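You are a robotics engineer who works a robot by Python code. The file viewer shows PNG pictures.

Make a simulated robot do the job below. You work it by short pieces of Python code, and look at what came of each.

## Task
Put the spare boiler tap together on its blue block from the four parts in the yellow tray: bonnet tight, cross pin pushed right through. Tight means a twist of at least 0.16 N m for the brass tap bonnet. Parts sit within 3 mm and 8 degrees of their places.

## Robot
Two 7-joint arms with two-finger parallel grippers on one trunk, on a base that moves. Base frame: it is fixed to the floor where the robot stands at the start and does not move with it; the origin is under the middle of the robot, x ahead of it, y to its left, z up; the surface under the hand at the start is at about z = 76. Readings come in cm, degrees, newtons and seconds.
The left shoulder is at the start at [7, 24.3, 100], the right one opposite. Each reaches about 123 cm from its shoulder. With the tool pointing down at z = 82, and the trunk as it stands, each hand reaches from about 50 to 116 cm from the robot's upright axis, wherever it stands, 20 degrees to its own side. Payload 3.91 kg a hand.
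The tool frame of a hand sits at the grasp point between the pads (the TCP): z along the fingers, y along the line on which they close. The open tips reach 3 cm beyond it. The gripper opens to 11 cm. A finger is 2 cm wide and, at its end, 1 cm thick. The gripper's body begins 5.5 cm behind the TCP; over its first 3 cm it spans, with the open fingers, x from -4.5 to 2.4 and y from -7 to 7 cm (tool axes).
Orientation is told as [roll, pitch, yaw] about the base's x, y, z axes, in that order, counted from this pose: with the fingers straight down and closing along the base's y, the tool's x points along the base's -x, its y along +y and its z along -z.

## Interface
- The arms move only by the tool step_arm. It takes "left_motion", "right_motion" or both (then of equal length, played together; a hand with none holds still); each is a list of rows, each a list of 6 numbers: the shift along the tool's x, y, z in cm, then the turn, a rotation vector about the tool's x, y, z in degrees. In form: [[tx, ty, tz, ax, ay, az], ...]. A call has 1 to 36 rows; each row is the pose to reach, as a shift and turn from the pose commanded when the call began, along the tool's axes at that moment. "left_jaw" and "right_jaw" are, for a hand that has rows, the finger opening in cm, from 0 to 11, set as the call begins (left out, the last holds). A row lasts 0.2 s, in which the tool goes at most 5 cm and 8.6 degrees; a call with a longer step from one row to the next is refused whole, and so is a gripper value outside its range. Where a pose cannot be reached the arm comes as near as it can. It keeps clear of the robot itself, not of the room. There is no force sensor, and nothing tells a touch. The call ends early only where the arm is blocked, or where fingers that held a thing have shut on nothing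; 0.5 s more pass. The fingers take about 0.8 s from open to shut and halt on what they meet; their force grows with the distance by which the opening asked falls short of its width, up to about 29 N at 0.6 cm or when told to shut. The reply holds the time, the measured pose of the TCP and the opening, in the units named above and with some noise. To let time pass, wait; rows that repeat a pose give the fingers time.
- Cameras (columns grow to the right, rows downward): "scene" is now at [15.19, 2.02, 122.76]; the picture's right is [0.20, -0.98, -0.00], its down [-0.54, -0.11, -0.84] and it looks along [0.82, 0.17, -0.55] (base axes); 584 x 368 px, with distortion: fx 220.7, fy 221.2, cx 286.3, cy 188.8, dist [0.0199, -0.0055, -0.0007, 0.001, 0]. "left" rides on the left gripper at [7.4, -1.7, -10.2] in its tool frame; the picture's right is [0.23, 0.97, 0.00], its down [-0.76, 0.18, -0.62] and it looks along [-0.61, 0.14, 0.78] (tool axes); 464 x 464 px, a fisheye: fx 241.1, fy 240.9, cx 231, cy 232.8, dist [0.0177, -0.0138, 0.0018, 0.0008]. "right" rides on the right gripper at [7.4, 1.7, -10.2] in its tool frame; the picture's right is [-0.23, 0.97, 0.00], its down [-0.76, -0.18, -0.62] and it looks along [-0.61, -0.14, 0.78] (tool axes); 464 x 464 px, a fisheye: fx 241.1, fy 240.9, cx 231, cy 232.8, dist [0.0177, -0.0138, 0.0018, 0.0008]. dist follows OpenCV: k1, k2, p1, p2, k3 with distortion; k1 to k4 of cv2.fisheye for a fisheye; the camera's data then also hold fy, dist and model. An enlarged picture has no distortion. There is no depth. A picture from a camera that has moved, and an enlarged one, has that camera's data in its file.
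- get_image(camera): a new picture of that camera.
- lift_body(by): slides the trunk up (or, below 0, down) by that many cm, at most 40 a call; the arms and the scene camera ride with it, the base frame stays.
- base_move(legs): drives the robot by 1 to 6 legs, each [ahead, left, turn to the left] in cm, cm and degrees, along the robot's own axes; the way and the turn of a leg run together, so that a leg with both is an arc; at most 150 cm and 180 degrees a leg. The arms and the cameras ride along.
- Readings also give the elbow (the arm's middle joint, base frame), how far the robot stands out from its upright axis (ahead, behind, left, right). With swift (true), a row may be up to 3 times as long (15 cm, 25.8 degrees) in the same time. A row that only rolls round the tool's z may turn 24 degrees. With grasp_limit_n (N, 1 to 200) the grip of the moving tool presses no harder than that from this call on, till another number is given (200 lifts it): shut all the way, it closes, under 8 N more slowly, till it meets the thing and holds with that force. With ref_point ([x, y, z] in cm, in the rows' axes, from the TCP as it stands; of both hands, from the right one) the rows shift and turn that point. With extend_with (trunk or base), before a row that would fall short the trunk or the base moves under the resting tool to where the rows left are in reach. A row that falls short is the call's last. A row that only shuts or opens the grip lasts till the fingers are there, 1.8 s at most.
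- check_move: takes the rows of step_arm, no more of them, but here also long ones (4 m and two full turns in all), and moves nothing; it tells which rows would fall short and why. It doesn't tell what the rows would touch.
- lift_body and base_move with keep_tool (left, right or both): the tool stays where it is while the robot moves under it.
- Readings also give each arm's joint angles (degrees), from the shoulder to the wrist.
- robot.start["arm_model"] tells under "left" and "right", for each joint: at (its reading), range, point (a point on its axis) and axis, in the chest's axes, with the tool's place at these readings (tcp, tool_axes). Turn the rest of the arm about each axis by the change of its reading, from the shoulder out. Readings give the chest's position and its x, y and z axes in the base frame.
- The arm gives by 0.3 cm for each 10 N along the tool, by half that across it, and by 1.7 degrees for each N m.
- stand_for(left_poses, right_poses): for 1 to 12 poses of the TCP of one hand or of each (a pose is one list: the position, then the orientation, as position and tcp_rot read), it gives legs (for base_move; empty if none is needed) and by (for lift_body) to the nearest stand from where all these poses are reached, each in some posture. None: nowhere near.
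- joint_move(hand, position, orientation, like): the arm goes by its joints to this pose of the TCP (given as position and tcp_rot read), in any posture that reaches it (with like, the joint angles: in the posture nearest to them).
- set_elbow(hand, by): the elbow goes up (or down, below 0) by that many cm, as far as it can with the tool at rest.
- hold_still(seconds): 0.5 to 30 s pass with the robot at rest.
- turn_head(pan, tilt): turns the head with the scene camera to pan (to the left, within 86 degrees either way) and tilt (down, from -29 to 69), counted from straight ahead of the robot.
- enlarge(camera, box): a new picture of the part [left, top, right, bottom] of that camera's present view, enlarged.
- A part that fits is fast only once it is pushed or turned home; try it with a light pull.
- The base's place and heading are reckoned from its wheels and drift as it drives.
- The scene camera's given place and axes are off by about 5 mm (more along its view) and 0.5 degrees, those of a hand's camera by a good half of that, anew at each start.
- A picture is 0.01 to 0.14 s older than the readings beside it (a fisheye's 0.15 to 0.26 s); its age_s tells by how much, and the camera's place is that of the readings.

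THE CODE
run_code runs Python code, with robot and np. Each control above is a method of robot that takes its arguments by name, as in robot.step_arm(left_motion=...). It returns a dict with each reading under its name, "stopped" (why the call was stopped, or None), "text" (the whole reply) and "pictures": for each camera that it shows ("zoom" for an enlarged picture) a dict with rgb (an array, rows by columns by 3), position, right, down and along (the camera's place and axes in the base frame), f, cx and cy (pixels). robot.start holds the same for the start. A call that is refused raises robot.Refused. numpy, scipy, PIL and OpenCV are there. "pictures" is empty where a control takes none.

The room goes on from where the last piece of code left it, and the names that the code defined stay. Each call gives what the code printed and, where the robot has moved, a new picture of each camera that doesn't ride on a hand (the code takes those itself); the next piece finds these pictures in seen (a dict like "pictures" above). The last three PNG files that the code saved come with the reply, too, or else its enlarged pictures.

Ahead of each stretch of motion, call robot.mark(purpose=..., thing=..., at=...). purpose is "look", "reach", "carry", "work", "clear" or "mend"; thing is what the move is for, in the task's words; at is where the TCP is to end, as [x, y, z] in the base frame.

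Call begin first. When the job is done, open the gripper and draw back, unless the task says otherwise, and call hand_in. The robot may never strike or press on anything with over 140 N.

Request:
begin()

```text
The code runs in /workdir/runs/start0.
time_s: 0.0
left_position: [68.54, 36.35, 104.36]
left_tcp_rot: [-0.1, 0.1, 0.1]
left_width: 11.0
left_joint angles: [90.6, 59.7, -63.1, 109.7, 99.7, -115.3, 52.1]
left_elbow: [37.29, 69.41, 101.75]
right_position: [72.26, -15.86, 105.73]
right_tcp_rot: [-0.1, 0.1, 0.0]
right_width: 11.01
right_joint angles: [92.4, 39.6, -64.5, 104.8, -81.1, 115.3, -112.5]
right_elbow: [50.59, -56.31, 103.19]
trunk travel left (down, up): [-44.5, 49.5]
robot x, y, heading: [-0.24, -0.08, -0.0]
stands out: [78.3, 27.0, 78.9, 65.4]
chest position: [0.85, 0.12, 99.98]
chest axes: [[1.0, 0.0, -0.0095], [0.0, 1.0, -0.0013], [0.0095, 0.0013, 1.0]]
head pan, tilt: [11.6, 32.7]
at 0 s; pictures: scene
```

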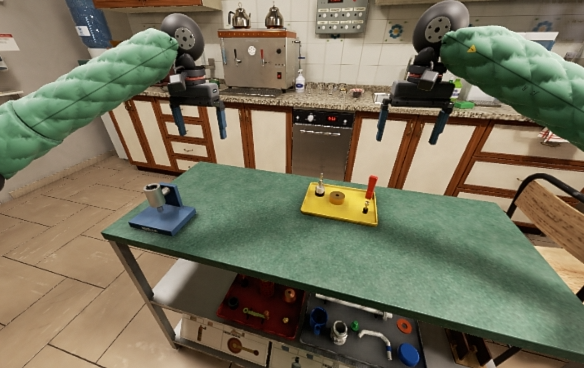

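```python
from PIL import Image
import cv2
print(robot.start.keys())
print(robot.start['arm_model'])
def save(p,name):
    Image.fromarray(p['rgb']).save(name)
r=robot.enlarge(camera='scene',box=[290,160,390,235]); z1=r['pictures']['zoom']; save(z1,'a.png')
print({k:v for k,v in z1.items() if k!='rgb'}, z1['rgb'].shape)
r=robot.enlarge(camera='scene',box=[120,170,210,240]); z2=r['pictures']['zoom']; save(z2,'b.png')
print(r['text'])
```

```text
dict_keys(['stopped', 'text', 'time_s', 'left_position', 'left_tcp_rot', 'left_width', 'left_joint angles', 'left_elbow', 'right_position', 'right_tcp_rot', 'right_width', 'right_joint angles', 'right_elbow', 'trunk travel left (down, up)', 'robot x, y, heading', 'stands out', 'chest position', 'chest axes', 'head pan, tilt', 'pictures', 'arm_model'])
{'left': {'at': [90.59, 59.74, -63.12, 109.66, 99.74, -115.3, 52.12], 'range': [[-66.0, 170.0], [-23.0, 147.0], [-147.0, 147.0], [2.0, 144.0], [-164.0, 164.0], [-115.0, 115.0], [-172.0, 172.0]], 'point': [[6.05, 15.45, 0.15], [6.05, 24.12, 0.16], [14.23, 38.13, 0.34], [36.13, 69.16, 2.5], [47.58, 60.2, 10.08], [66.16, 35.94, 24.87], [66.26, 35.96, 19.37]], 'axis': [[0.0, -1.0, -0.0013], [-0.0197, -0.0013, 0.9998], [-0.5038, -0.8637, -0.0111], [0.408, -0.2267, -0.8844], [-0.5474, 0.7145, -0.4357], [-0.7892, -0.614, -0.0154], [-0.0179, -0.0021, 0.9998]], 'slides': [False, False, False, False, False, False, False], 'tcp': [66.5, 35.98, 5.87], 'tool_axes': [[-0.9998, 0.0, -0.0179], [-0.0001, 1.0, 0.0021], [0.0179, 0.0021, -0.9998]]}, 'right': {'at': [92.38, 39.6, -64.53, 104.81, -81.14, 115.3, -112.46], 'range': [[-66.0, 170.0], [-23.0, 147.0], [-147.0, 147.0], [2.0, 144.0], [-164.0, 164.0], [-115.0, 115.0], [-172.0, 172.0]], 'point': [[6.05, -15.72, 0.11], [6.05, -24.38, 0.1], [18.54,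 -34.73, 0.72], [49.72, -56.28, 3.88], [58.4, -44.57, 11.4], [69.87, -16.23, 26.16], [69.96, -16.23, 20.66]], 'axis': [[0.0, -1.0, -0.0013], [0.051, 0.0013, -0.9987], [0.7695, -0.6375, 0.0384], [-0.3198, -0.3326, 0.8872], [0.3377, 0.8349, 0.4347], [-0.9239, 0.3822, -0.0162], [0.018, 0.0013, -0.9998]], 'slides': [False, False, False, False, False, False, False], 'tcp': [70.21, -16.21, 7.16], 'tool_axes': [[-0.9998, 0.0001, -0.018], [0.0001, 1.0, 0.0013], [0.018, 0.0013, -0.9998]]}}
{'position': array([ 15.19,   2.02, 122.76]), 'right': array([ 2.015e-01, -9.795e-01, -6.000e-04]), 'down': array([-0.5366, -0.1099, -0.8367]), 'along': array([ 0.8195,  0.1689, -0.5477]), 'f': 1098.2, 'cx': 26.3, 'cy': 142.9, 'age_s': 0.034} (372, 584, 3)
5.34 times; it has an f, cx and cy of its own
at 0 s; pictures: a.png, b.png
```

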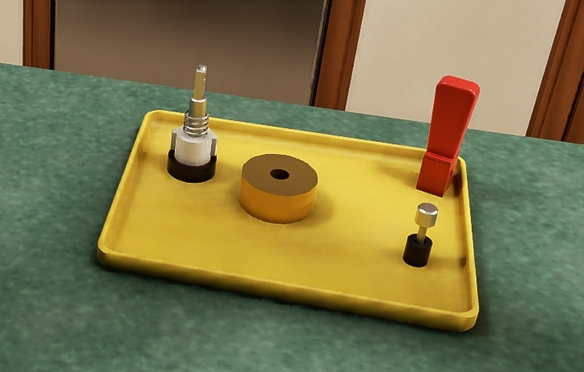

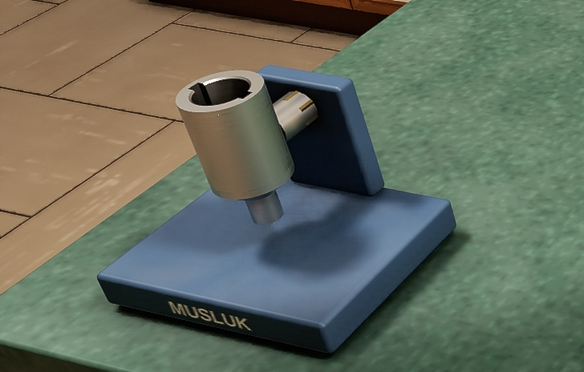

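```python
L0=robot.get_image(camera='left')['pictures']['left']; R0=robot.get_image(camera='right')['pictures']['right']
print({k:v for k,v in L0.items() if k!='rgb'}); print({k:v for k,v in R0.items() if k!='rgb'})
save(L0,'a.png'); save(R0,'b.png')
S0=robot.get_image(camera='scene')['pictures']['scene']
print({k:v for k,v in S0.items() if k!='rgb'})
Image.fromarray(S0['rgb']).resize((1168,736),Image.LANCZOS).save('c.png')
```

```text
{'position': array([ 61.18,  34.42, 114.7 ]), 'right': array([-2.277e-01,  9.737e-01, -7.000e-04]), 'down': array([0.7625, 0.1788, 0.6218]), 'along': array([ 0.6057,  0.1409, -0.7832]), 'f': 241.1, 'cx': 231.0, 'cy': 232.8, 'fy': 240.9, 'dist': array([ 0.0177, -0.0138,  0.0018,  0.0008]), 'model': 'fisheye', 'age_s': 0.219}
{'position': array([ 64.75, -14.33, 116.01]), 'right': array([ 2.263e-01,  9.740e-01, -6.000e-04]), 'down': array([ 0.7623, -0.1767,  0.6226]), 'along': array([ 0.6063, -0.1413, -0.7826]), 'f': 241.1, 'cx': 231.0, 'cy': 232.8, 'fy': 240.9, 'dist': array([ 0.0177, -0.0138,  0.0018,  0.0008]), 'model': 'fisheye', 'age_s': 0.231}
{'position': array([ 15.19,   2.02, 122.76]), 'right': array([ 2.015e-01, -9.795e-01, -6.000e-04]), 'down': array([-0.5366, -0.1099, -0.8367]), 'along': array([ 0.8195,  0.1689, -0.5477]), 'f': 220.7, 'cx': 286.3, 'cy': 188.8, 'fy': 221.2, 'dist': array([ 0.0199, -0.0055, -0.0007,  0.001 ,  0.    ]), 'model': 'radial', 'age_s': 0.034}
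at 0 s; pictures: a.png, b.png, c.png
```

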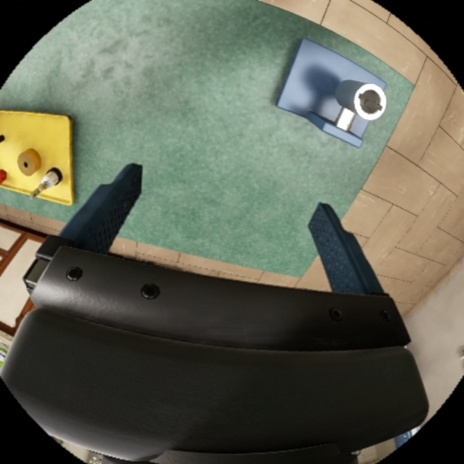

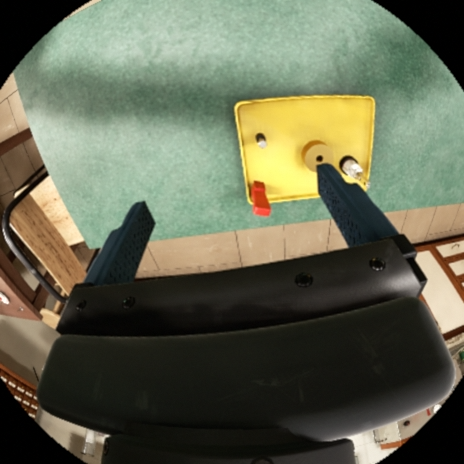

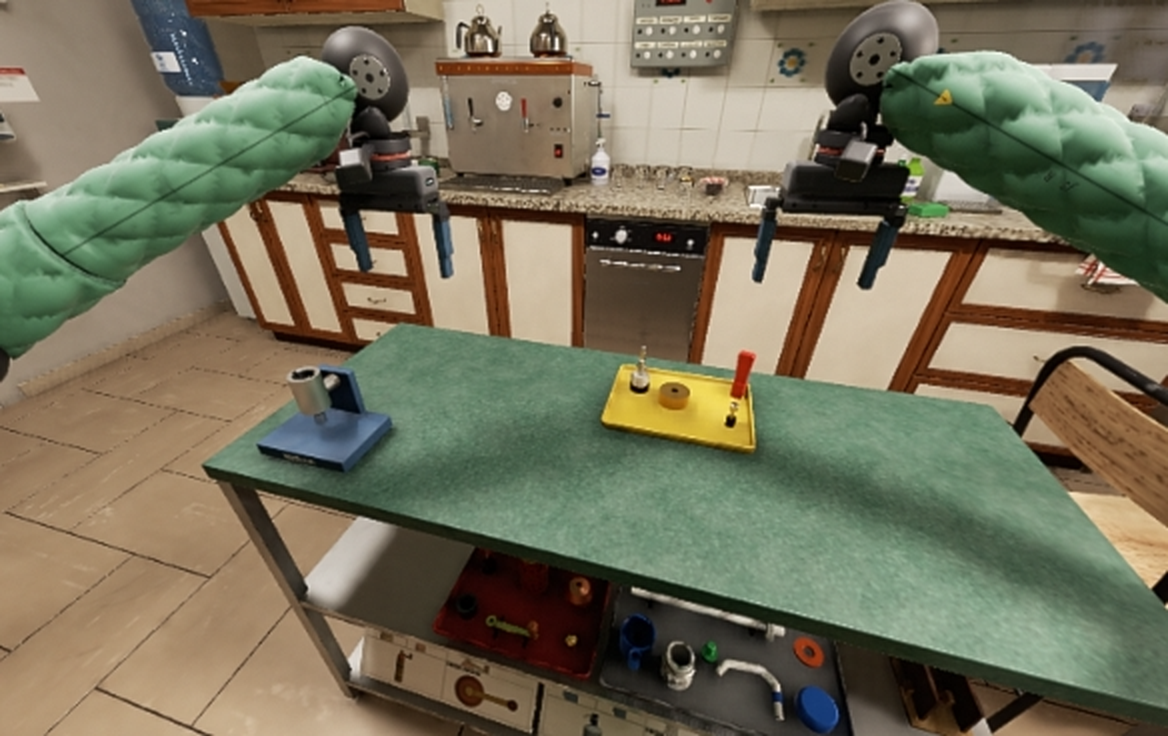

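```python
def zoom(cam,box,name=None):
    p=robot.enlarge(camera=cam,box=[int(round(b)) for b in box])['pictures']['zoom']
    if name: save(p,name)
    return p
def info(p): return {k:v for k,v in p.items() if k!='rgb'}
zL=zoom('left',[315,65,400,150],'a.png'); print(info(zL),zL['rgb'].shape)
zR1=zoom('right',[295,125,375,205],'b.png'); print(info(zR1))
zR2=zoom('right',[220,125,310,220],'c.png'); print(info(zR2))
```

```text
{'position': array([ 61.18,  34.42, 114.7 ]), 'right': array([-2.277e-01,  9.737e-01, -7.000e-04]), 'down': array([0.7625, 0.1788, 0.6218]), 'along': array([ 0.6057,  0.1409, -0.7832]), 'f': 678.3, 'cx': -256.2, 'cy': 716.0, 'age_s': 0.219} (464, 464, 3)
{'position': array([ 64.75, -14.33, 116.01]), 'right': array([ 2.263e-01,  9.740e-01, -6.000e-04]), 'down': array([ 0.7623, -0.1767,  0.6226]), 'along': array([ 0.6063, -0.1413, -0.7826]), 'f': 1007.5, 'cx': -275.1, 'cy': 568.3, 'age_s': 0.231}
{'position': array([ 64.75, -14.33, 116.01]), 'right': array([ 2.263e-01,  9.740e-01, -6.000e-04]), 'down': array([ 0.7623, -0.1767,  0.6226]), 'along': array([ 0.6063, -0.1413, -0.7826]), 'f': 1045.3, 'cx': 67.0, 'cy': 519.3, 'age_s': 0.231}
at 0 s; pictures: a.png, b.png, c.png
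```

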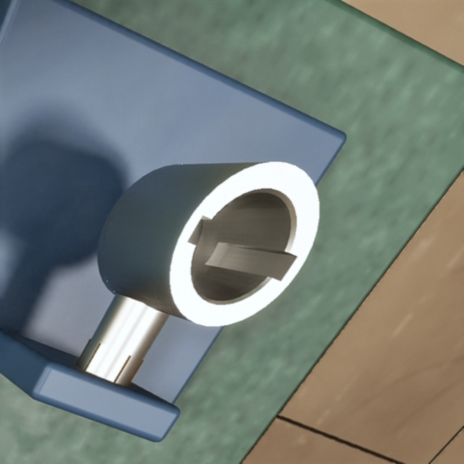

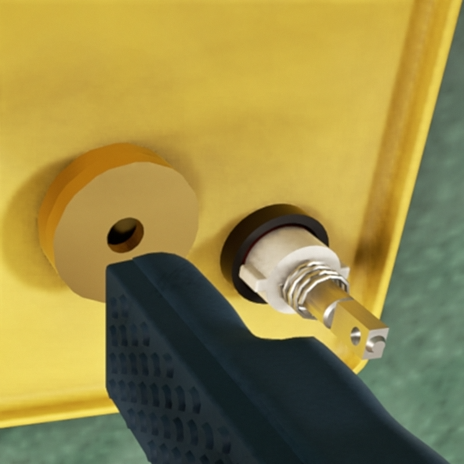

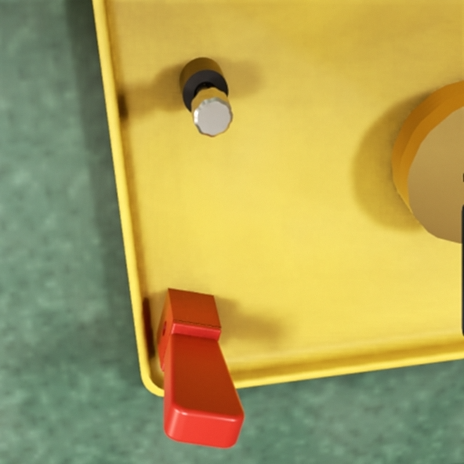

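```python
zS1=zoom('scene',[305,168,355,208],'a.png'); print(info(zS1),zS1['rgb'].shape)
zS2=zoom('scene',[345,172,395,216],'b.png'); print(info(zS2))
zS3=zoom('scene',[135,177,185,217],'c.png'); print(info(zS3))
```

```text
{'position': array([ 15.19,   2.02, 122.76]), 'right': array([ 2.015e-01, -9.795e-01, -6.000e-04]), 'down': array([-0.5366, -0.1099, -0.8367]), 'along': array([ 0.8195,  0.1689, -0.5477]), 'f': 2058.1, 'cx': -114.3, 'cy': 193.6, 'age_s': 0.034} (372, 584, 3)
{'position': array([ 15.19,   2.02, 122.76]), 'right': array([ 2.015e-01, -9.795e-01, -6.000e-04]), 'down': array([-0.5366, -0.1099, -0.8367]), 'along': array([ 0.8195,  0.1689, -0.5477]), 'f': 1875.1, 'cx': -416.0, 'cy': 141.9, 'age_s': 0.034}
{'position': array([ 15.19,   2.02, 122.76]), 'right': array([ 2.015e-01, -9.795e-01, -6.000e-04]), 'down': array([-0.5366, -0.1099, -0.8367]), 'along': array([ 0.8195,  0.1689, -0.5477]), 'f': 2066.5, 'cx': 1469.0, 'cy': 109.3, 'age_s': 0.034}
at 0 s; pictures: a.png, b.png, c.png
```

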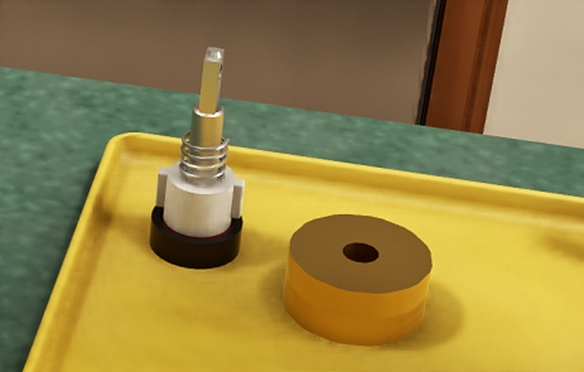

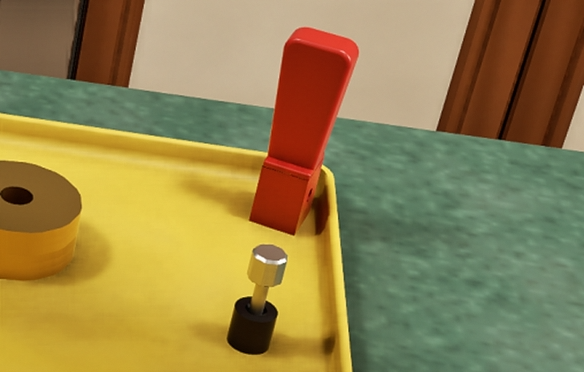

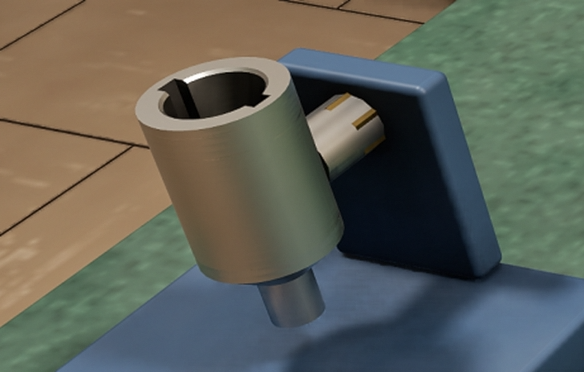

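```python
from scipy.spatial.transform import Rotation as Rot
from scipy.optimize import least_squares
np.set_printoptions(precision=3,suppress=True,linewidth=160)
def camR(p):
    M=np.array([p['right'],p['down'],p['along']]).T
    u,s,vt=np.linalg.svd(M); return u@vt
def ray(p,uv):
    u,v=uv
    fy=p.get('fy',p['f'])
    if p.get('model')=='fisheye':
        K=np.array([[p['f'],0,p['cx']],[0,fy,p['cy']],[0,0,1.]])
        x,y=cv2.fisheye.undistortPoints(np.array([[[u,v]]],float),K,np.array(p['dist'],float)).ravel()
    elif p.get('model')=='radial':
        K=np.array([[p['f'],0,p['cx']],[0,fy,p['cy']],[0,0,1.]])
        x,y=cv2.undistortPoints(np.array([[[u,v]]],float),K,np.array(p['dist'],float)).ravel()
    else:
        x,y=(u-p['cx'])/p['f'],(v-p['cy'])/fy
    d=camR(p)@np.array([x,y,1.]); return np.array(p['position'],float),d/np.linalg.norm(d)
def proj(p,P):
    P=np.atleast_2d(np.array(P,float)); c=(P-p['position'])@camR(p)
    fy=p.get('fy',p['f'])
    K=np.array([[p['f'],0,p['cx']],[0,fy,p['cy']],[0,0,1.]])
    if p.get('model')=='fisheye':
        return cv2.fisheye.projectPoints(c.reshape(-1,1,3),np.zeros(3),np.zeros(3),K,np.array(p['dist'],float))[0].reshape(-1,2)
    if p.get('model')=='radial':
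        return cv2.projectPoints(c,np.zeros(3),np.zeros(3),K,np.array(p['dist'],float))[0].reshape(-1,2)
    return np.c_[p['f']*c[:,0]/c[:,2]+p['cx'],fy*c[:,1]/c[:,2]+p['cy']]
def tri(*obs):
    A=np.zeros((3,3));b=np.zeros(3);rs=[]
    for p,uv in obs:
        o,d=ray(p,uv);M=np.eye(3)-np.outer(d,d);A+=M;b+=M@o;rs.append((o,d))
    X=np.linalg.solve(A,b)
    return X,np.array([np.linalg.norm(np.cross(X-o,d)) for o,d in rs])
def onz(p,uv,z):
    o,d=ray(p,uv);return o+d*(z-o[2])/d[2]
print('bonnet top centre',tri((zS1,(360.5,252)),(zR1,(125,235))))
print('stem top',tri((zS1,(215,51)),(zR1,(376,343))))
print('pin top',tri((zS2,(269,254)),(zR2,(212,117))))
print('lever top',tri((zS2,(323,42)),(zR2,(204,428))))
print('body top',tri((zS3,(213,94)),(zL,(245,244))))
print('block corner top near-left',tri((z2,(98,277)),(zL,(345,134))))
print('plate top right', tri((zS3,(430,88)),(zL,(50,363))))
```

```text
bonnet top centre (array([81.797, -2.673, 78.022]), array([0.022, 0.022]))
stem top (array([84.554,  3.601, 84.577]), array([0.052, 0.052]))
pin top (array([ 76.962, -12.076,  79.833]), array([0.071, 0.071]))
lever top (array([ 86.501, -14.244,  84.049]), array([0.02, 0.02]))
body top (array([59.204, 50.082, 88.784]), array([0.019, 0.019]))
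block corner top near-left (array([54.308, 57.761, 78.565]), array([0.008, 0.008]))
plate top right (array([63.93 , 46.762, 86.466]), array([0.096, 0.096]))
at 0 s; pictures: none, as the robot has not moved
```

```python
from PIL import ImageDraw
def show(p,name,scale=2,pts=None,lines=None,grid=50,crop=None):
    im=Image.fromarray(p['rgb']); 
    x0,y0=0,0
    if crop: 
        im=im.crop(crop); x0,y0=crop[:2]
    w,h=im.size
    im=im.resize((int(w*scale),int(h*scale)),Image.BICUBIC); d=ImageDraw.Draw(im)
    T=lambda u,v:((u-x0+.5)*scale-.5,(v-y0+.5)*scale-.5)
    if grid:
        for u in range(int(np.ceil(x0/grid))*grid,x0+w,grid):
            a=T(u,0)[0]; d.line([(a,0),(a,8)],fill=(0,255,255)); d.text((a+2,8),str(u),fill=(0,255,255))
            for v in range(int(np.ceil(y0/grid))*grid,y0+h,grid):
                b=T(0,v)[1]; d.point([(a,b),(a+1,b),(a-1,b),(a,b+1),(a,b-1)],fill=(0,255,255))
        for v in range(int(np.ceil(y0/grid))*grid,y0+h,grid):
            b=T(0,v)[1]; d.line([(0,b),(8,b)],fill=(0,255,255)); d.text((10,b-4),str(v),fill=(0,255,255))
    if lines is not None:
        for l in lines:
            uv=proj(p,l); d.line([T(*q) for q in uv],fill=(255,0,255),width=1)
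    if pts is not None:
        for q in proj(p,pts):
            a,b=T(*q); d.line([(a-4,b),(a+4,b)],fill=(0,255,0)); d.line([(a,b-4),(a,b+4)],fill=(0,255,0))
    im.save(name)
def circ(c,r,n=(0,0,1),N=64):
    n=np.array(n,float);n/=np.linalg.norm(n)
    a=np.cross(n,[1,0,0]) if abs(n[0])<.9 else np.cross(n,[0,1,0]); a/=np.linalg.norm(a); b=np.cross(n,a)
    t=np.linspace(0,2*np.pi,N+1); return np.array(c)+r*(np.outer(np.cos(t),a)+np.outer(np.sin(t),b))
zL2=zoom('left',[342,73,397,128]); print(info(zL2))
show(zL2,'a.png'); show(zS1,'b.png'); show(zS3,'c.png')
```

```text
{'position': array([ 61.18,  34.42, 114.7 ]), 'right': array([-0.228,  0.974, -0.001]), 'down': array([0.762, 0.179, 0.622]), 'along': array([ 0.606,  0.141, -0.783]), 'f': 974.6, 'cx': -517.0, 'cy': 948.4, 'age_s': 0.219}
at 0 s; pictures: a.png, b.png, c.png
```

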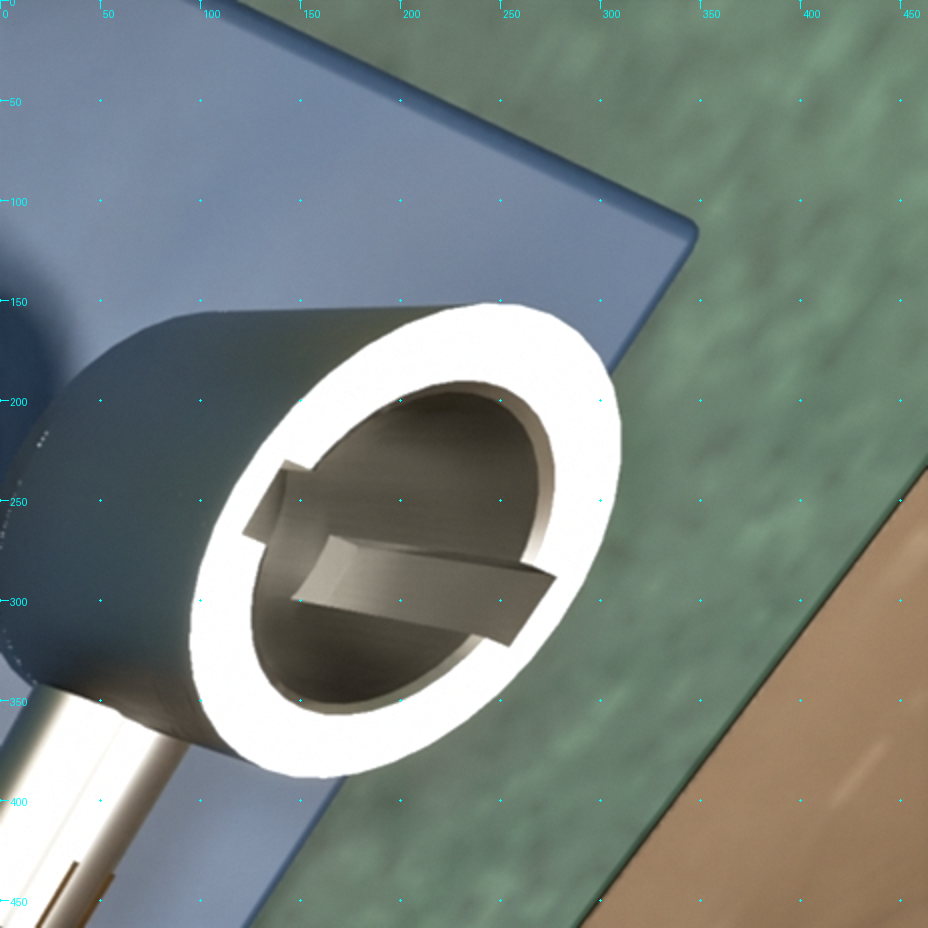

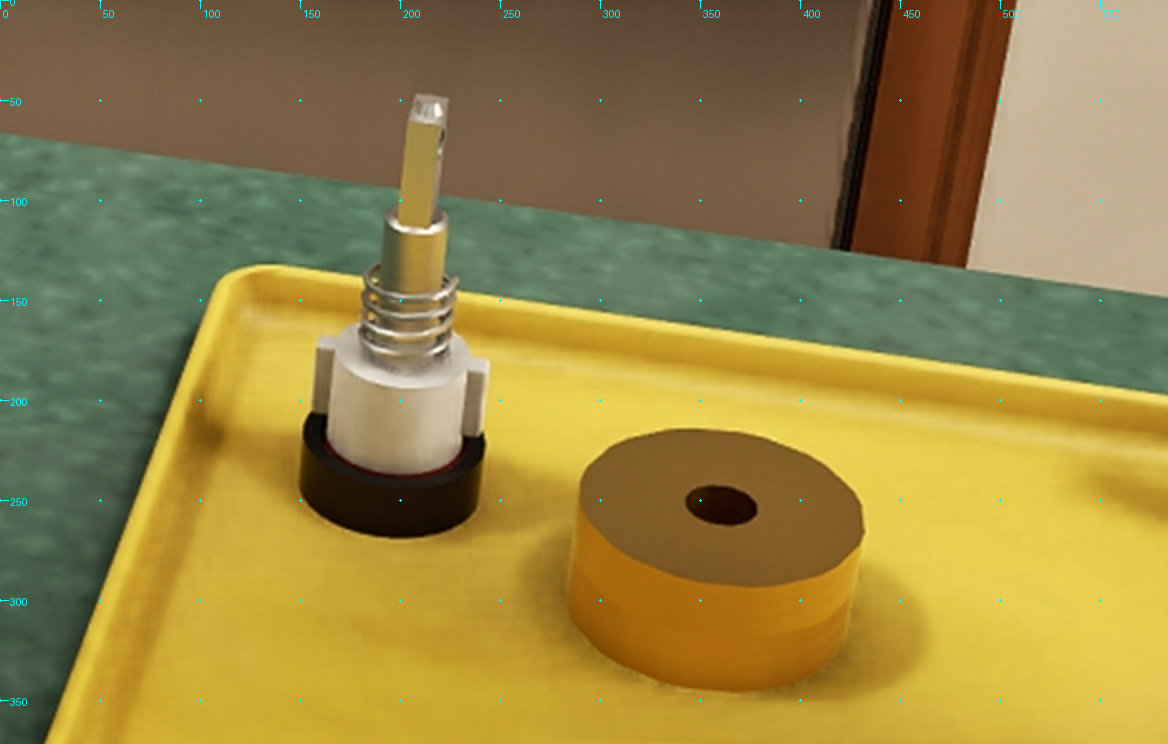

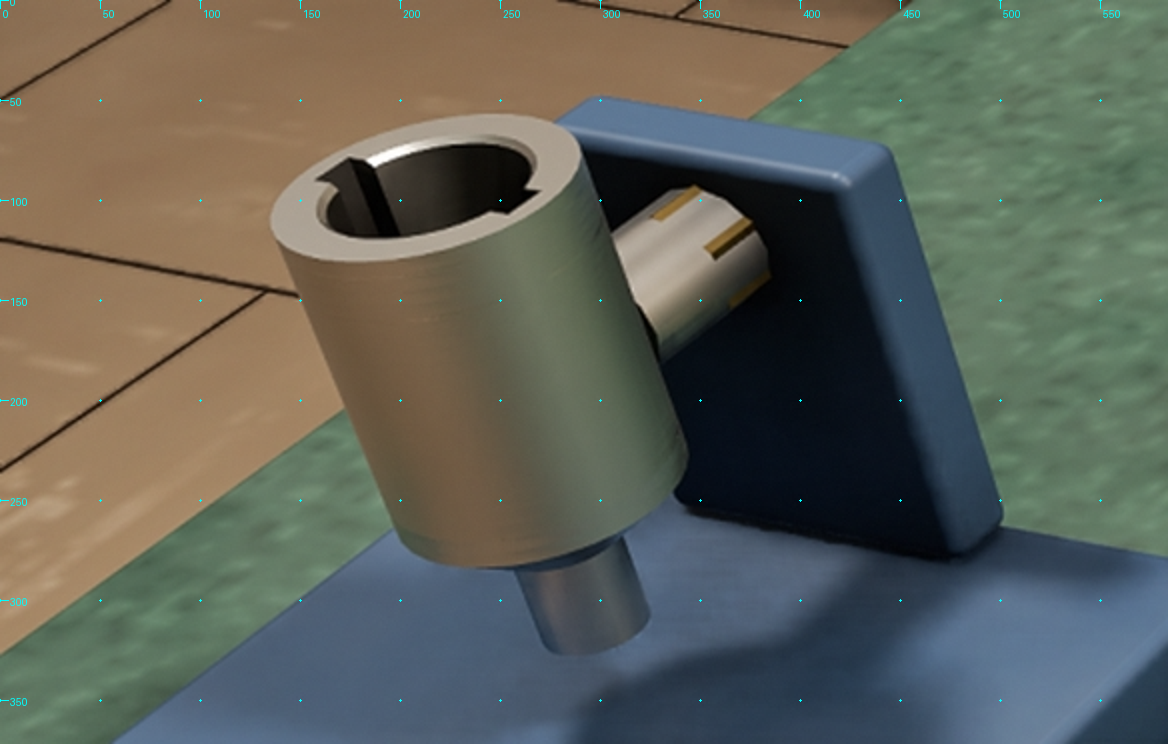

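```python
def fitcirc(P):
    P=np.array(P)[:,:2]
    A=np.c_[2*P,np.ones(len(P))]; s=np.linalg.lstsq(A,(P**2).sum(1),rcond=None)[0]
    r=np.sqrt(s[2]+s[0]**2+s[1]**2); return s[:2],r,np.std(np.linalg.norm(P-s[:2],axis=1))
prs=[((142.5,229.5),(254,106)),((121,266.5),(271,94.5)),((278,288),(158,89.5)),((254.5,323),(175,78))]
for a,b in prs: print(tri((zL2,a),(zS3,b)), onz(zL2,a,88.78), onz(zS3,b,88.78))
m=(zL2['rgb'].min(2)>235).astype(np.uint8)
n,lab,st,ce=cv2.connectedComponentsWithStats(m); k=1+np.argmax(st[1:,4])
cs,h=cv2.findContours((lab==k).astype(np.uint8),cv2.RETR_CCOMP,cv2.CHAIN_APPROX_NONE)
for c in cs:
    if len(c)>100:
        P=np.array([onz(zL2,q,88.78) for q in c[:,0].astype(float)]); print(len(c),fitcirc(P))
        cc=fitcirc(P)[0]; print(np.percentile(np.linalg.norm(P[:,:2]-cc,axis=1),[5,25,50,75,95]))
def onaxis(p,uv,xy):
    # point on the ray nearest to vertical line at xy ; returns (z, lateral offset)
    o,d=ray(p,uv); t=((np.array(xy)-o[:2])@d[:2])/(d[:2]@d[:2]); X=o+t*d
    n=np.array([-d[1],d[0]]);n/=np.linalg.norm(n)
    return round(X[2],2),round((X[:2]-xy)@n,2)
c=np.array([84.554,3.601])
for nm,uv in dict(tangtopL=(206,55),tangtopR=(222,56),shL=(193,109),shR=(224,111),sprtopL=(181,140),sprtopR=(229,143),cupTL=(166,175),cupTR=(235,181),ribTL=(158,171),ribTR=(244,183),ribBL=(156,204),ribBR=(241,215),ringTL=(151,215),ringTR=(243,223),ringBL=(150,240),ringBR=(239,248),hole=(221,69)).items(): print(nm,onaxis(zS1,uv,c))
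c=np.array([81.797,-2.673])
for nm,uv in dict(TL=(289.5,245),TR=(432,261),BL=(283.5,297),BR=(424,312),hL=(342.5,250),hR=(378.5,254)).items(): print(nm,onaxis(zS1,uv,c))
print('block'); 
for uv in [(98,277),(323,322),(451,201)]: print(onz(z2,uv,78.565))
show(zS2,'a.png'); show(zR1,'b.png'); show(zR2,'c.png')
```

```text
(array([58.862, 48.365, 88.783]), array([0.009, 0.009])) [58.867 48.357 88.78 ] [58.867 48.381 88.78 ]
(array([59.543, 48.32 , 88.773]), array([0.001, 0.001])) [59.544 48.315 88.78 ] [59.534 48.312 88.78 ]
(array([59.106, 51.918, 88.771]), array([0.017, 0.017])) [59.099 51.93  88.78 ] [59.091 51.88  88.78 ]
(array([59.786, 51.879, 88.769]), array([0.015, 0.015])) [59.78  51.887 88.78 ] [59.768 51.841 88.78 ]
623 (array([59.321, 50.112]), np.float64(2.1232540547798173), np.float64(0.006717109727242156))
[2.112 2.118 2.123 2.128 2.134]
504 (array([59.327, 50.104]), np.float64(1.593055671323307), np.float64(0.11631836693831919))
[1.518 1.527 1.536 1.551 1.839]
tangtopL (np.float64(84.33), np.float64(0.29))
tangtopR (np.float64(84.35), np.float64(-0.32))
shL (np.float64(81.91), np.float64(0.58))
shR (np.float64(81.95), np.float64(-0.6))
sprtopL (np.float64(80.47), np.float64(0.93))
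sprtopR (np.float64(80.54), np.float64(-0.92))
cupTL (np.float64(78.8), np.float64(1.39))
cupTR (np.float64(78.83), np.float64(-1.31))
ribTL (np.float64(78.96), np.float64(1.72))
ribTR (np.float64(78.79), np.float64(-1.67))
ribBL (np.float64(77.4), np.float64(1.68))
ribBR (np.float64(77.28), np.float64(-1.69))
ringTL (np.float64(76.86), np.float64(1.84))
ringTR (np.float64(76.91), np.float64(-1.8))
ringBL (np.float64(75.65), np.float64(1.8))
ringBR (np.float64(75.69), np.float64(-1.76))
hole (np.float64(83.78), np.float64(-0.33))
TL (np.float64(77.91), np.float64(2.64))
TR (np.float64(78.16), np.float64(-2.66))
BL (np.float64(75.45), np.float64(2.61))
BR (np.float64(75.79), np.float64(-2.7))
hL (np.float64(77.98), np.float64(0.65))
hR (np.float64(78.05), np.float64(-0.69))
block
[54.308 57.772 78.565]
[53.657 43.254 78.565]
[64.482 42.182 78.565]
at 0 s; pictures: a.png, b.png, c.png
```

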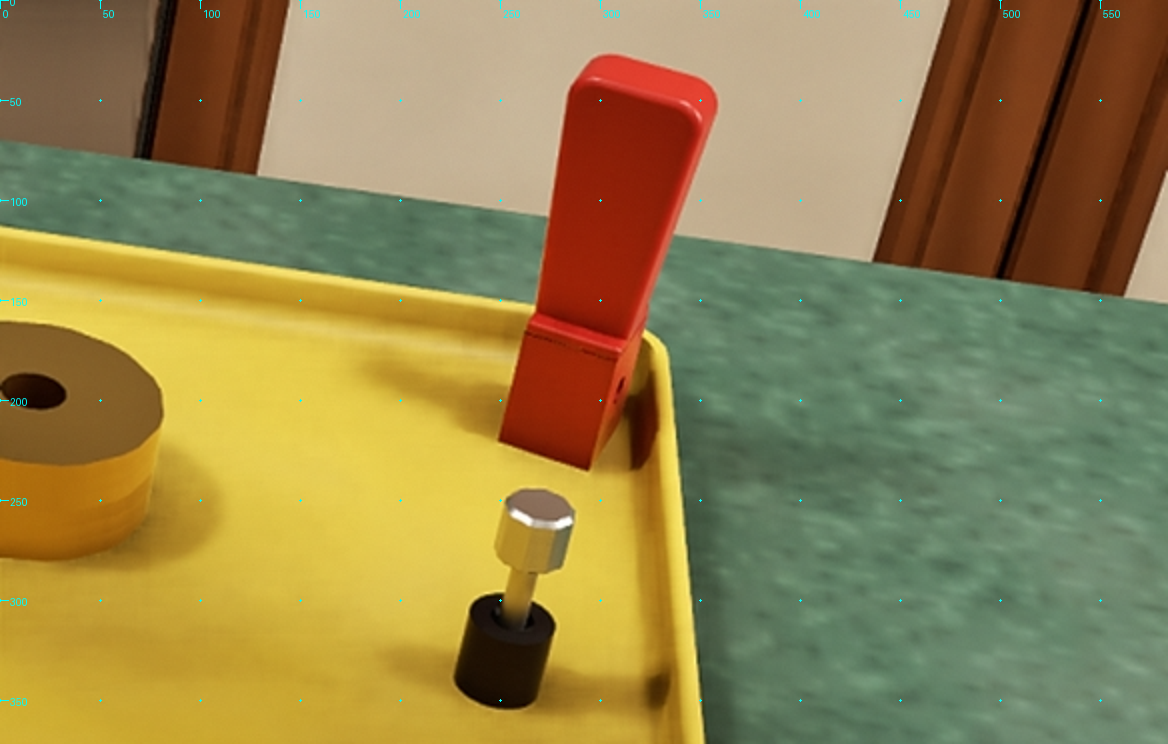

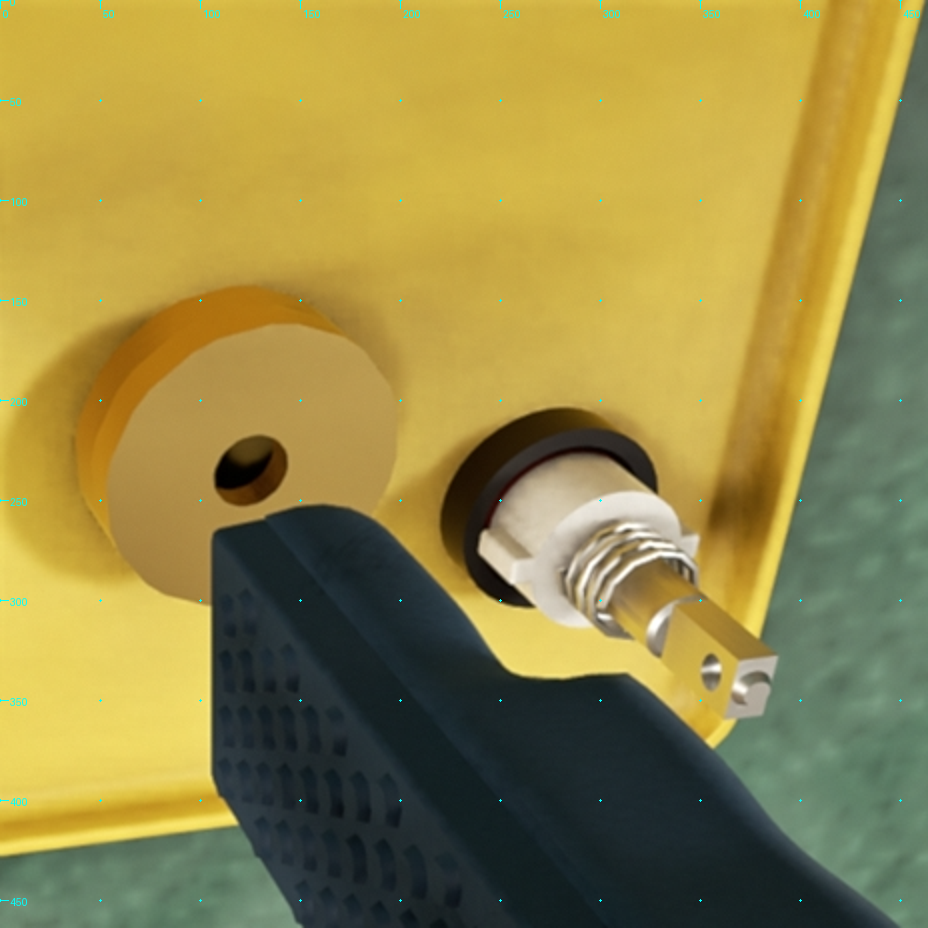

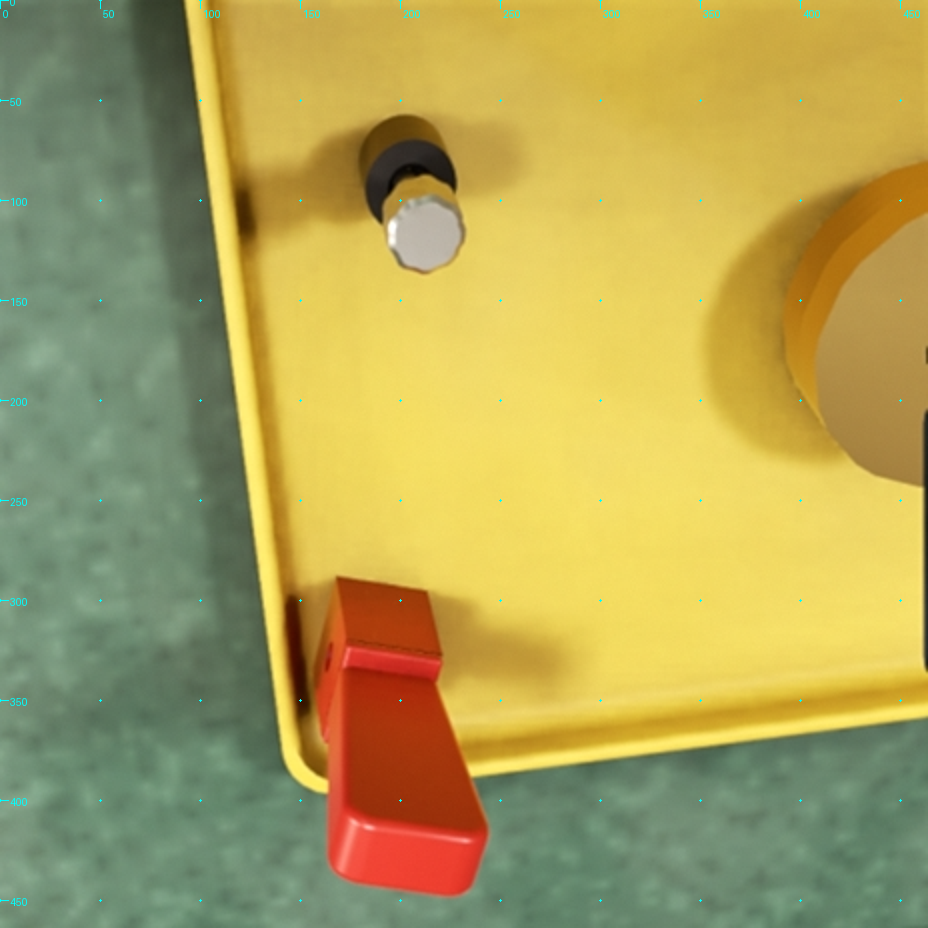

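```python
print('lever bottom front L',tri((zS2,(249.5,220)),(zR2,(213.5,295.5))))
print('lever bottom front R',tri((zS2,(294.5,234.5)),(zR2,(168,288))))
print('lever hub top front L',tri((zS2,(263,165)),(zR2,(220.5,326.5))))
print('lever hub top front R',tri((zS2,(308.5,178.5)),(zR2,(173,319.5))))
print('lever hole',tri((zS2,(310.5,193.5)),(zR2,(164,329))))
print('lever bottom back R',onz(zR2,(157,343),75.6))
for uv in [(166,408),(243,414),(236,446),(166,438)]: print('top',onz(zR2,uv,83.9))
c=np.array([76.962,-12.076])
for nm,uv in dict(hTL=(251,254),hTR=(287,259),hBL=(247,274),hBR=(283,280),shL=(254,290),shR=(267,292),holdTL=(233,308),holdTR=(277,313),holdBL=(227,337),holdBR=(271,343)).items(): print(nm,onaxis(zS2,uv,c))
print('tang'); 
for uv in [(369.5,329),(388.5,327.5),(382,356.5),(363,358)]: print(onz(zR1,uv,84.35))
print('ribs')
for uv in [(257,280),(255.5,291),(349,266.5),(348,277)]: print(onz(zR1,uv,78.9))
zc=zoom('right',[335,150,377,192]); show(zc,'a.png')
zc2=zoom('left',[25,160,70,205]); show(zc2,'b.png')
zc3=zoom('left',[0,125,60,195]); show(zc3,'c.png')
```

```text
lever bottom front L (array([ 85.804, -12.874,  75.389]), array([0.009, 0.009]))
lever bottom front R (array([ 85.018, -14.675,  75.423]), array([0.014, 0.014]))
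lever hub top front L (array([ 85.706, -12.884,  78.32 ]), array([0.006, 0.006]))
lever hub top front R (array([ 84.957, -14.667,  78.358]), array([0.032, 0.032]))
lever hole (array([ 86.072, -15.141,  76.912]), array([0.008, 0.008]))
lever bottom back R [ 87.387 -15.589  75.6  ]
top [ 85.425 -15.475  83.9  ]
top [ 86.31  -12.793  83.9  ]
top [ 87.656 -13.221  83.9  ]
top [ 86.714 -15.695  83.9  ]
hTL (np.float64(79.66), np.float64(0.7))
hTR (np.float64(79.82), np.float64(-0.6))
hBL (np.float64(78.71), np.float64(0.67))
hBR (np.float64(78.83), np.float64(-0.65))
shL (np.float64(78.05), np.float64(0.28))
shR (np.float64(78.1), np.float64(-0.19))
holdTL (np.float64(76.97), np.float64(0.88))
holdTR (np.float64(77.25), np.float64(-0.73))
holdBL (np.float64(75.52), np.float64(0.84))
holdBR (np.float64(75.77), np.float64(-0.79))
tang
[84.139  3.488 84.35 ]
[84.226  4.103 84.35 ]
[85.317  4.071 84.35 ]
[85.23   3.443 84.35 ]
ribs
[84.354  2.03  78.9  ]
[84.805  2.016 78.9  ]
[84.585  5.384 78.9  ]
[85.016  5.409 78.9  ]
at 0 s; pictures: a.png, b.png, c.png
```

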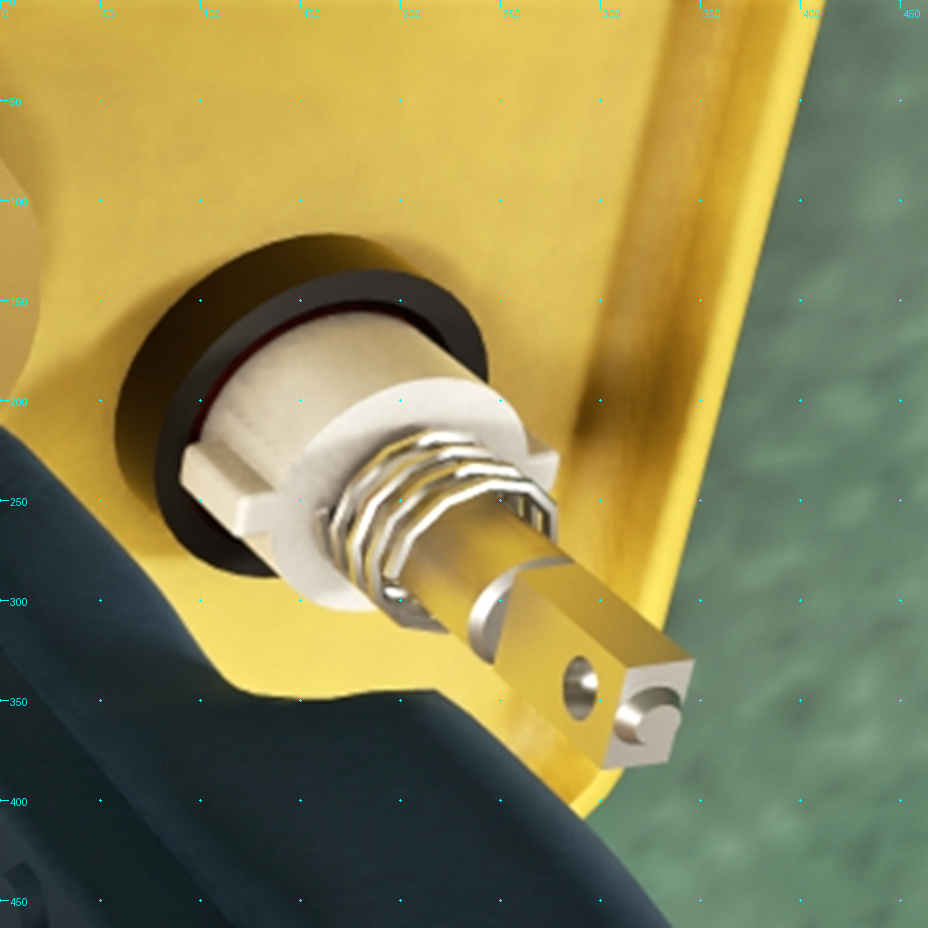

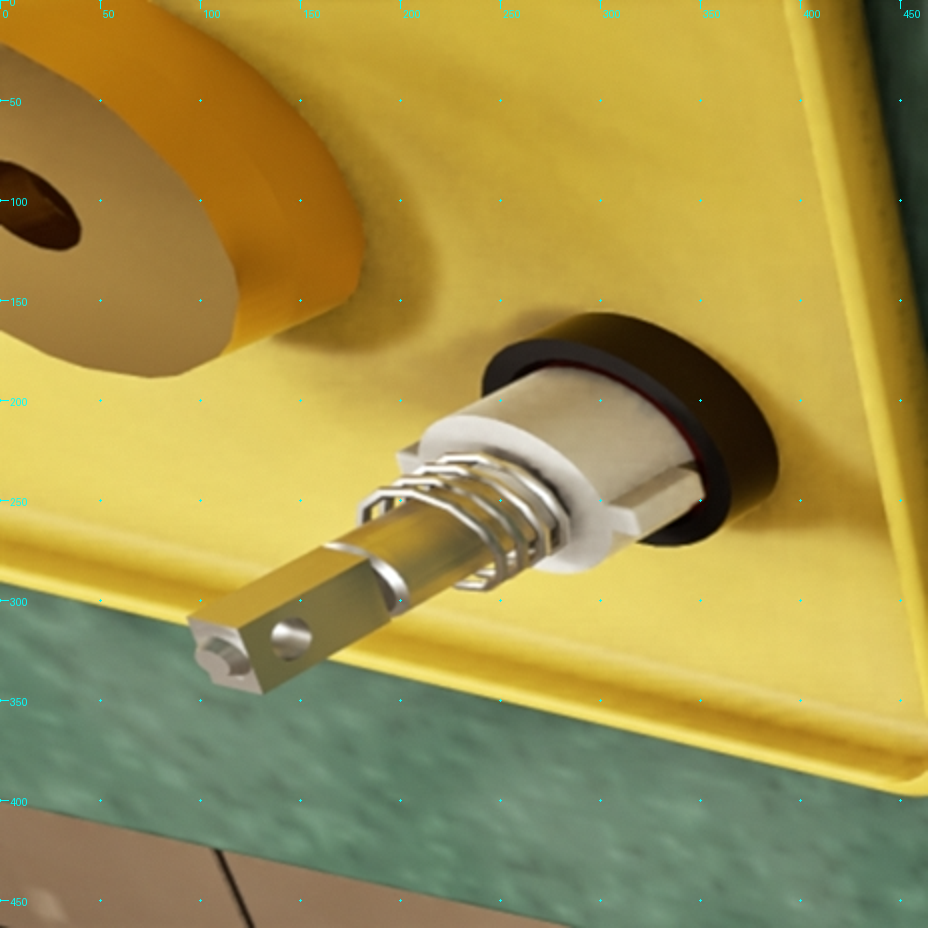

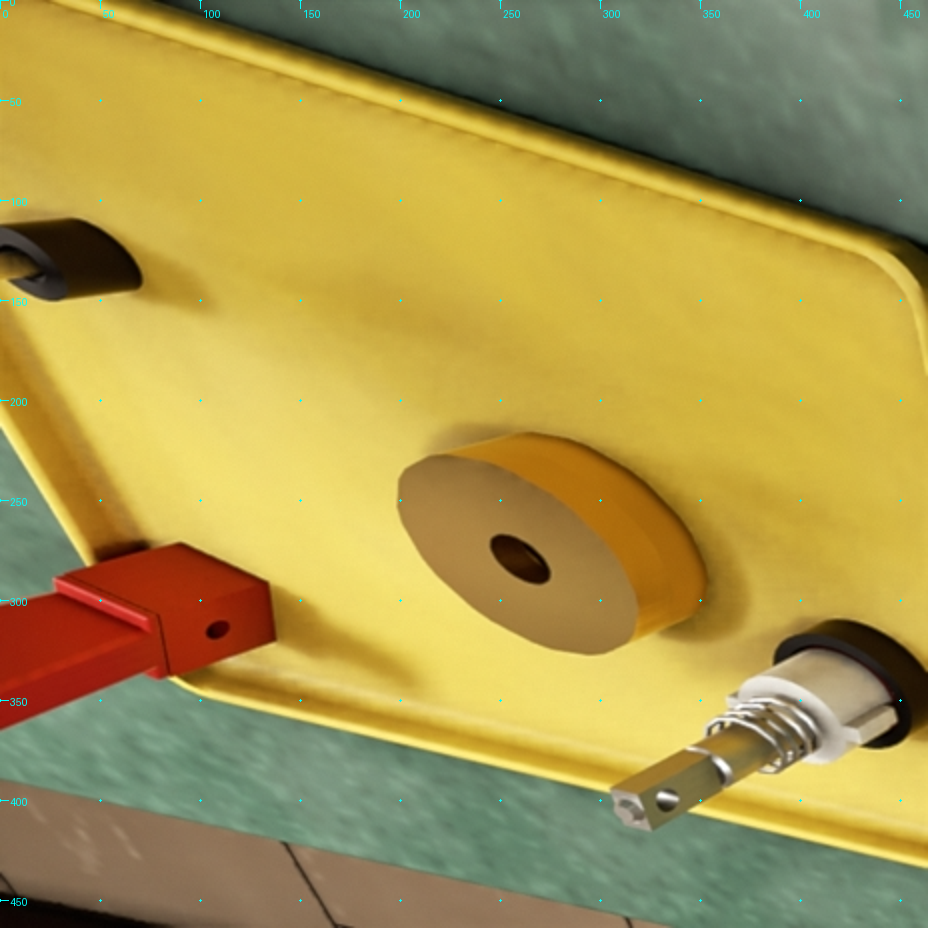

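```python
from scipy.spatial.transform import Slerp
R0m=np.diag([-1.,1,-1])
def Rrpy(rpy): return Rot.from_euler('xyz',rpy,degrees=True).as_matrix()@R0m
def rpyR(R): return Rot.from_matrix(R@R0m.T).as_euler('xyz',degrees=True)
cmd={h:[np.array(robot.start[h+'_position'],float),Rrpy([0,0,0])] for h in('left','right')}
def rows_for(h,poses,base=None):
    p0,Rr=base or cmd[h]
    return [[float(x) for x in np.r_[Rr.T@(np.array(p)-p0),Rot.from_matrix(Rr.T@R).as_rotvec(degrees=True)]] for p,R in poses]
def chk(h,poses):
    r=robot.check_move(**{h+'_motion':rows_for(h,[(p,Rrpy(o) if np.ndim(o)==1 else o) for p,o in poses])}); print(r['text']); return r
r=chk('left',[([84.5,3.6,93],[0,0,-3]),([84.5,3.6,85.2],[0,0,-3]),([84.5,3.6,92],[0,0,-3]),([59.3,50.1,101],[0,0,-4]),([59.3,50.1,95],[0,0,-4]),([59.3,50.1,101],[0,0,-4]),([81.8,-2.7,90],[0,0,45]),([81.8,-2.7,79],[0,0,45]),([81.8,-2.7,90],[0,0,45]),([59.3,50.1,100],[0,0,120]),([59.3,50.1,91],[0,0,120]),([59.3,50.1,91],[0,0,0]),([59.3,50.1,91],[0,0,-120]),([59.3,50.1,91],[0,0,-179])])
print(r.keys())
print(robot.stand_for(left_poses=[[84.5,3.6,85.2,0,0,-3],[59.3,50.1,104,0,0,-4],[81.8,-2.7,79,0,0,45],[86.5,-14.2,83,0,0,66],[59.3,50.1,104,0,0,86]],right_poses=[[77,-12,81.5,0,0,0],[59,45,93.5,90,0,-4]])['text'])
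```

```text
every row is in reach
dict_keys(['stopped', 'text', 'every row is in reach', 'pictures'])
legs: [[7.5, 0.0, 0.0]]
by: 0.0
at 0 s; pictures: scene
```

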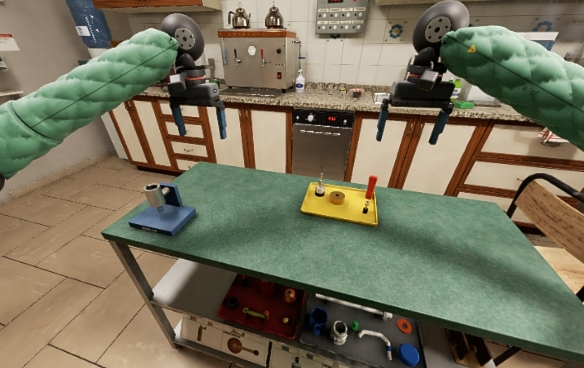

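```python
print('lever left'); 
for yaw in (66,-114):
    chk('left',[([86.5,-14.2,95],[0,0,yaw]),([86.5,-14.2,83],[0,0,yaw]),([59.3,50.1,104],[0,0,yaw+20])])
    print(robot.stand_for(left_poses=[[86.5,-14.2,83,0,0,yaw]])['text'])
    print(robot.stand_for(left_poses=[[59.3,50.1,104,0,0,yaw+20]])['text'])
print('pin right')
def Rax(z,x):
    z=np.array(z,float);z/=np.linalg.norm(z);x=np.array(x,float);x-=z*(x@z);x/=np.linalg.norm(x);return np.array([x,np.cross(z,x),z]).T
for x in ([0,0,1],[-1,0,0],[1,0,0]):
    R=Rax([0.068,1,0],x); print(x,rpyR(R))
    chk('right',[([77,-12,82],[0,0,0]),([77,-12,92],[0,0,0]),([59,35,93.5],R),([59,45,93.5],R)])
    print(robot.stand_for(right_poses=[[59,45,93.5,*map(float,rpyR(R))]])['text'])
print('pin left')
for z in ([-0.068,-1,0],[0.068,1,0]):
  for x in ([0,0,1],[-1,0,0]):
    R=Rax(z,x); print(z,x,rpyR(R)); s=np.sign(z[1])
    chk('left',[([77,5,82],[0,0,0]),([77,5,92],[0,0,0]),([59.3,50-s*12,100],R),([59.3,50-s*4.5,93.5],R)])
```

```text
lever left
every row is in reach
legs: [[7.5, 0.0, 0.0]]
by: 0.0
legs: []
by: 0.0
every row is in reach
legs: [[7.5, 0.0, 0.0]]
by: 0.0
legs: []
by: 0.0
pin right
solution.py:74: UserWarning: Gimbal lock detected. Setting third angle to zero since it is not possible to uniquely determine all angles.
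[0, 0, 1] [93.89 90.    0.  ]
every row is in reach
legs: []
by: 0.0
[-1, 0, 0] [90.    0.   -3.89]
every row is in reach
legs: []
by: 0.0
[1, 0, 0] [-90.     0.   176.11]
right hand would fall short: row 3, 4 (row 3: joint 5, 7 at its end (1 is at the shoulder); short by 13.7 cm and 48.0 degrees; another posture of the arm reaches the last pose; with extend_with the robot looks for a place from which the rows are in reach)
legs: []
by: 0.0
pin left
[-0.068, -1, 0] [0, 0, 1] [-86.11  90.     0.  ]
every row is in reach
[-0.068, -1, 0] [-1, 0, 0] [-90.     0.    -3.89]
every row is in reach
[0.068, 1, 0] [0, 0, 1] [93.89 90.    0.  ]
left hand would fall short: row 3, 4 (row 3: joint 3, 6 at its end (1 is at the shoulder); short by 9.5 cm and 30.0 degrees; another posture of the arm reaches the last pose; with extend_with the robot looks for a place from which the rows are in reach)
[0.068, 1, 0] [-1, 0, 0] [90.    0.   -3.89]
left hand would fall short: row 3, 4 (row 3: joint 3, 6 at its end (1 is at the shoulder); short by 6.6 cm and 16.0 degrees; another posture of the arm reaches the last pose; with extend_with the robot looks for a place from which the rows are in reach)
at 0 s; pictures: scene
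```

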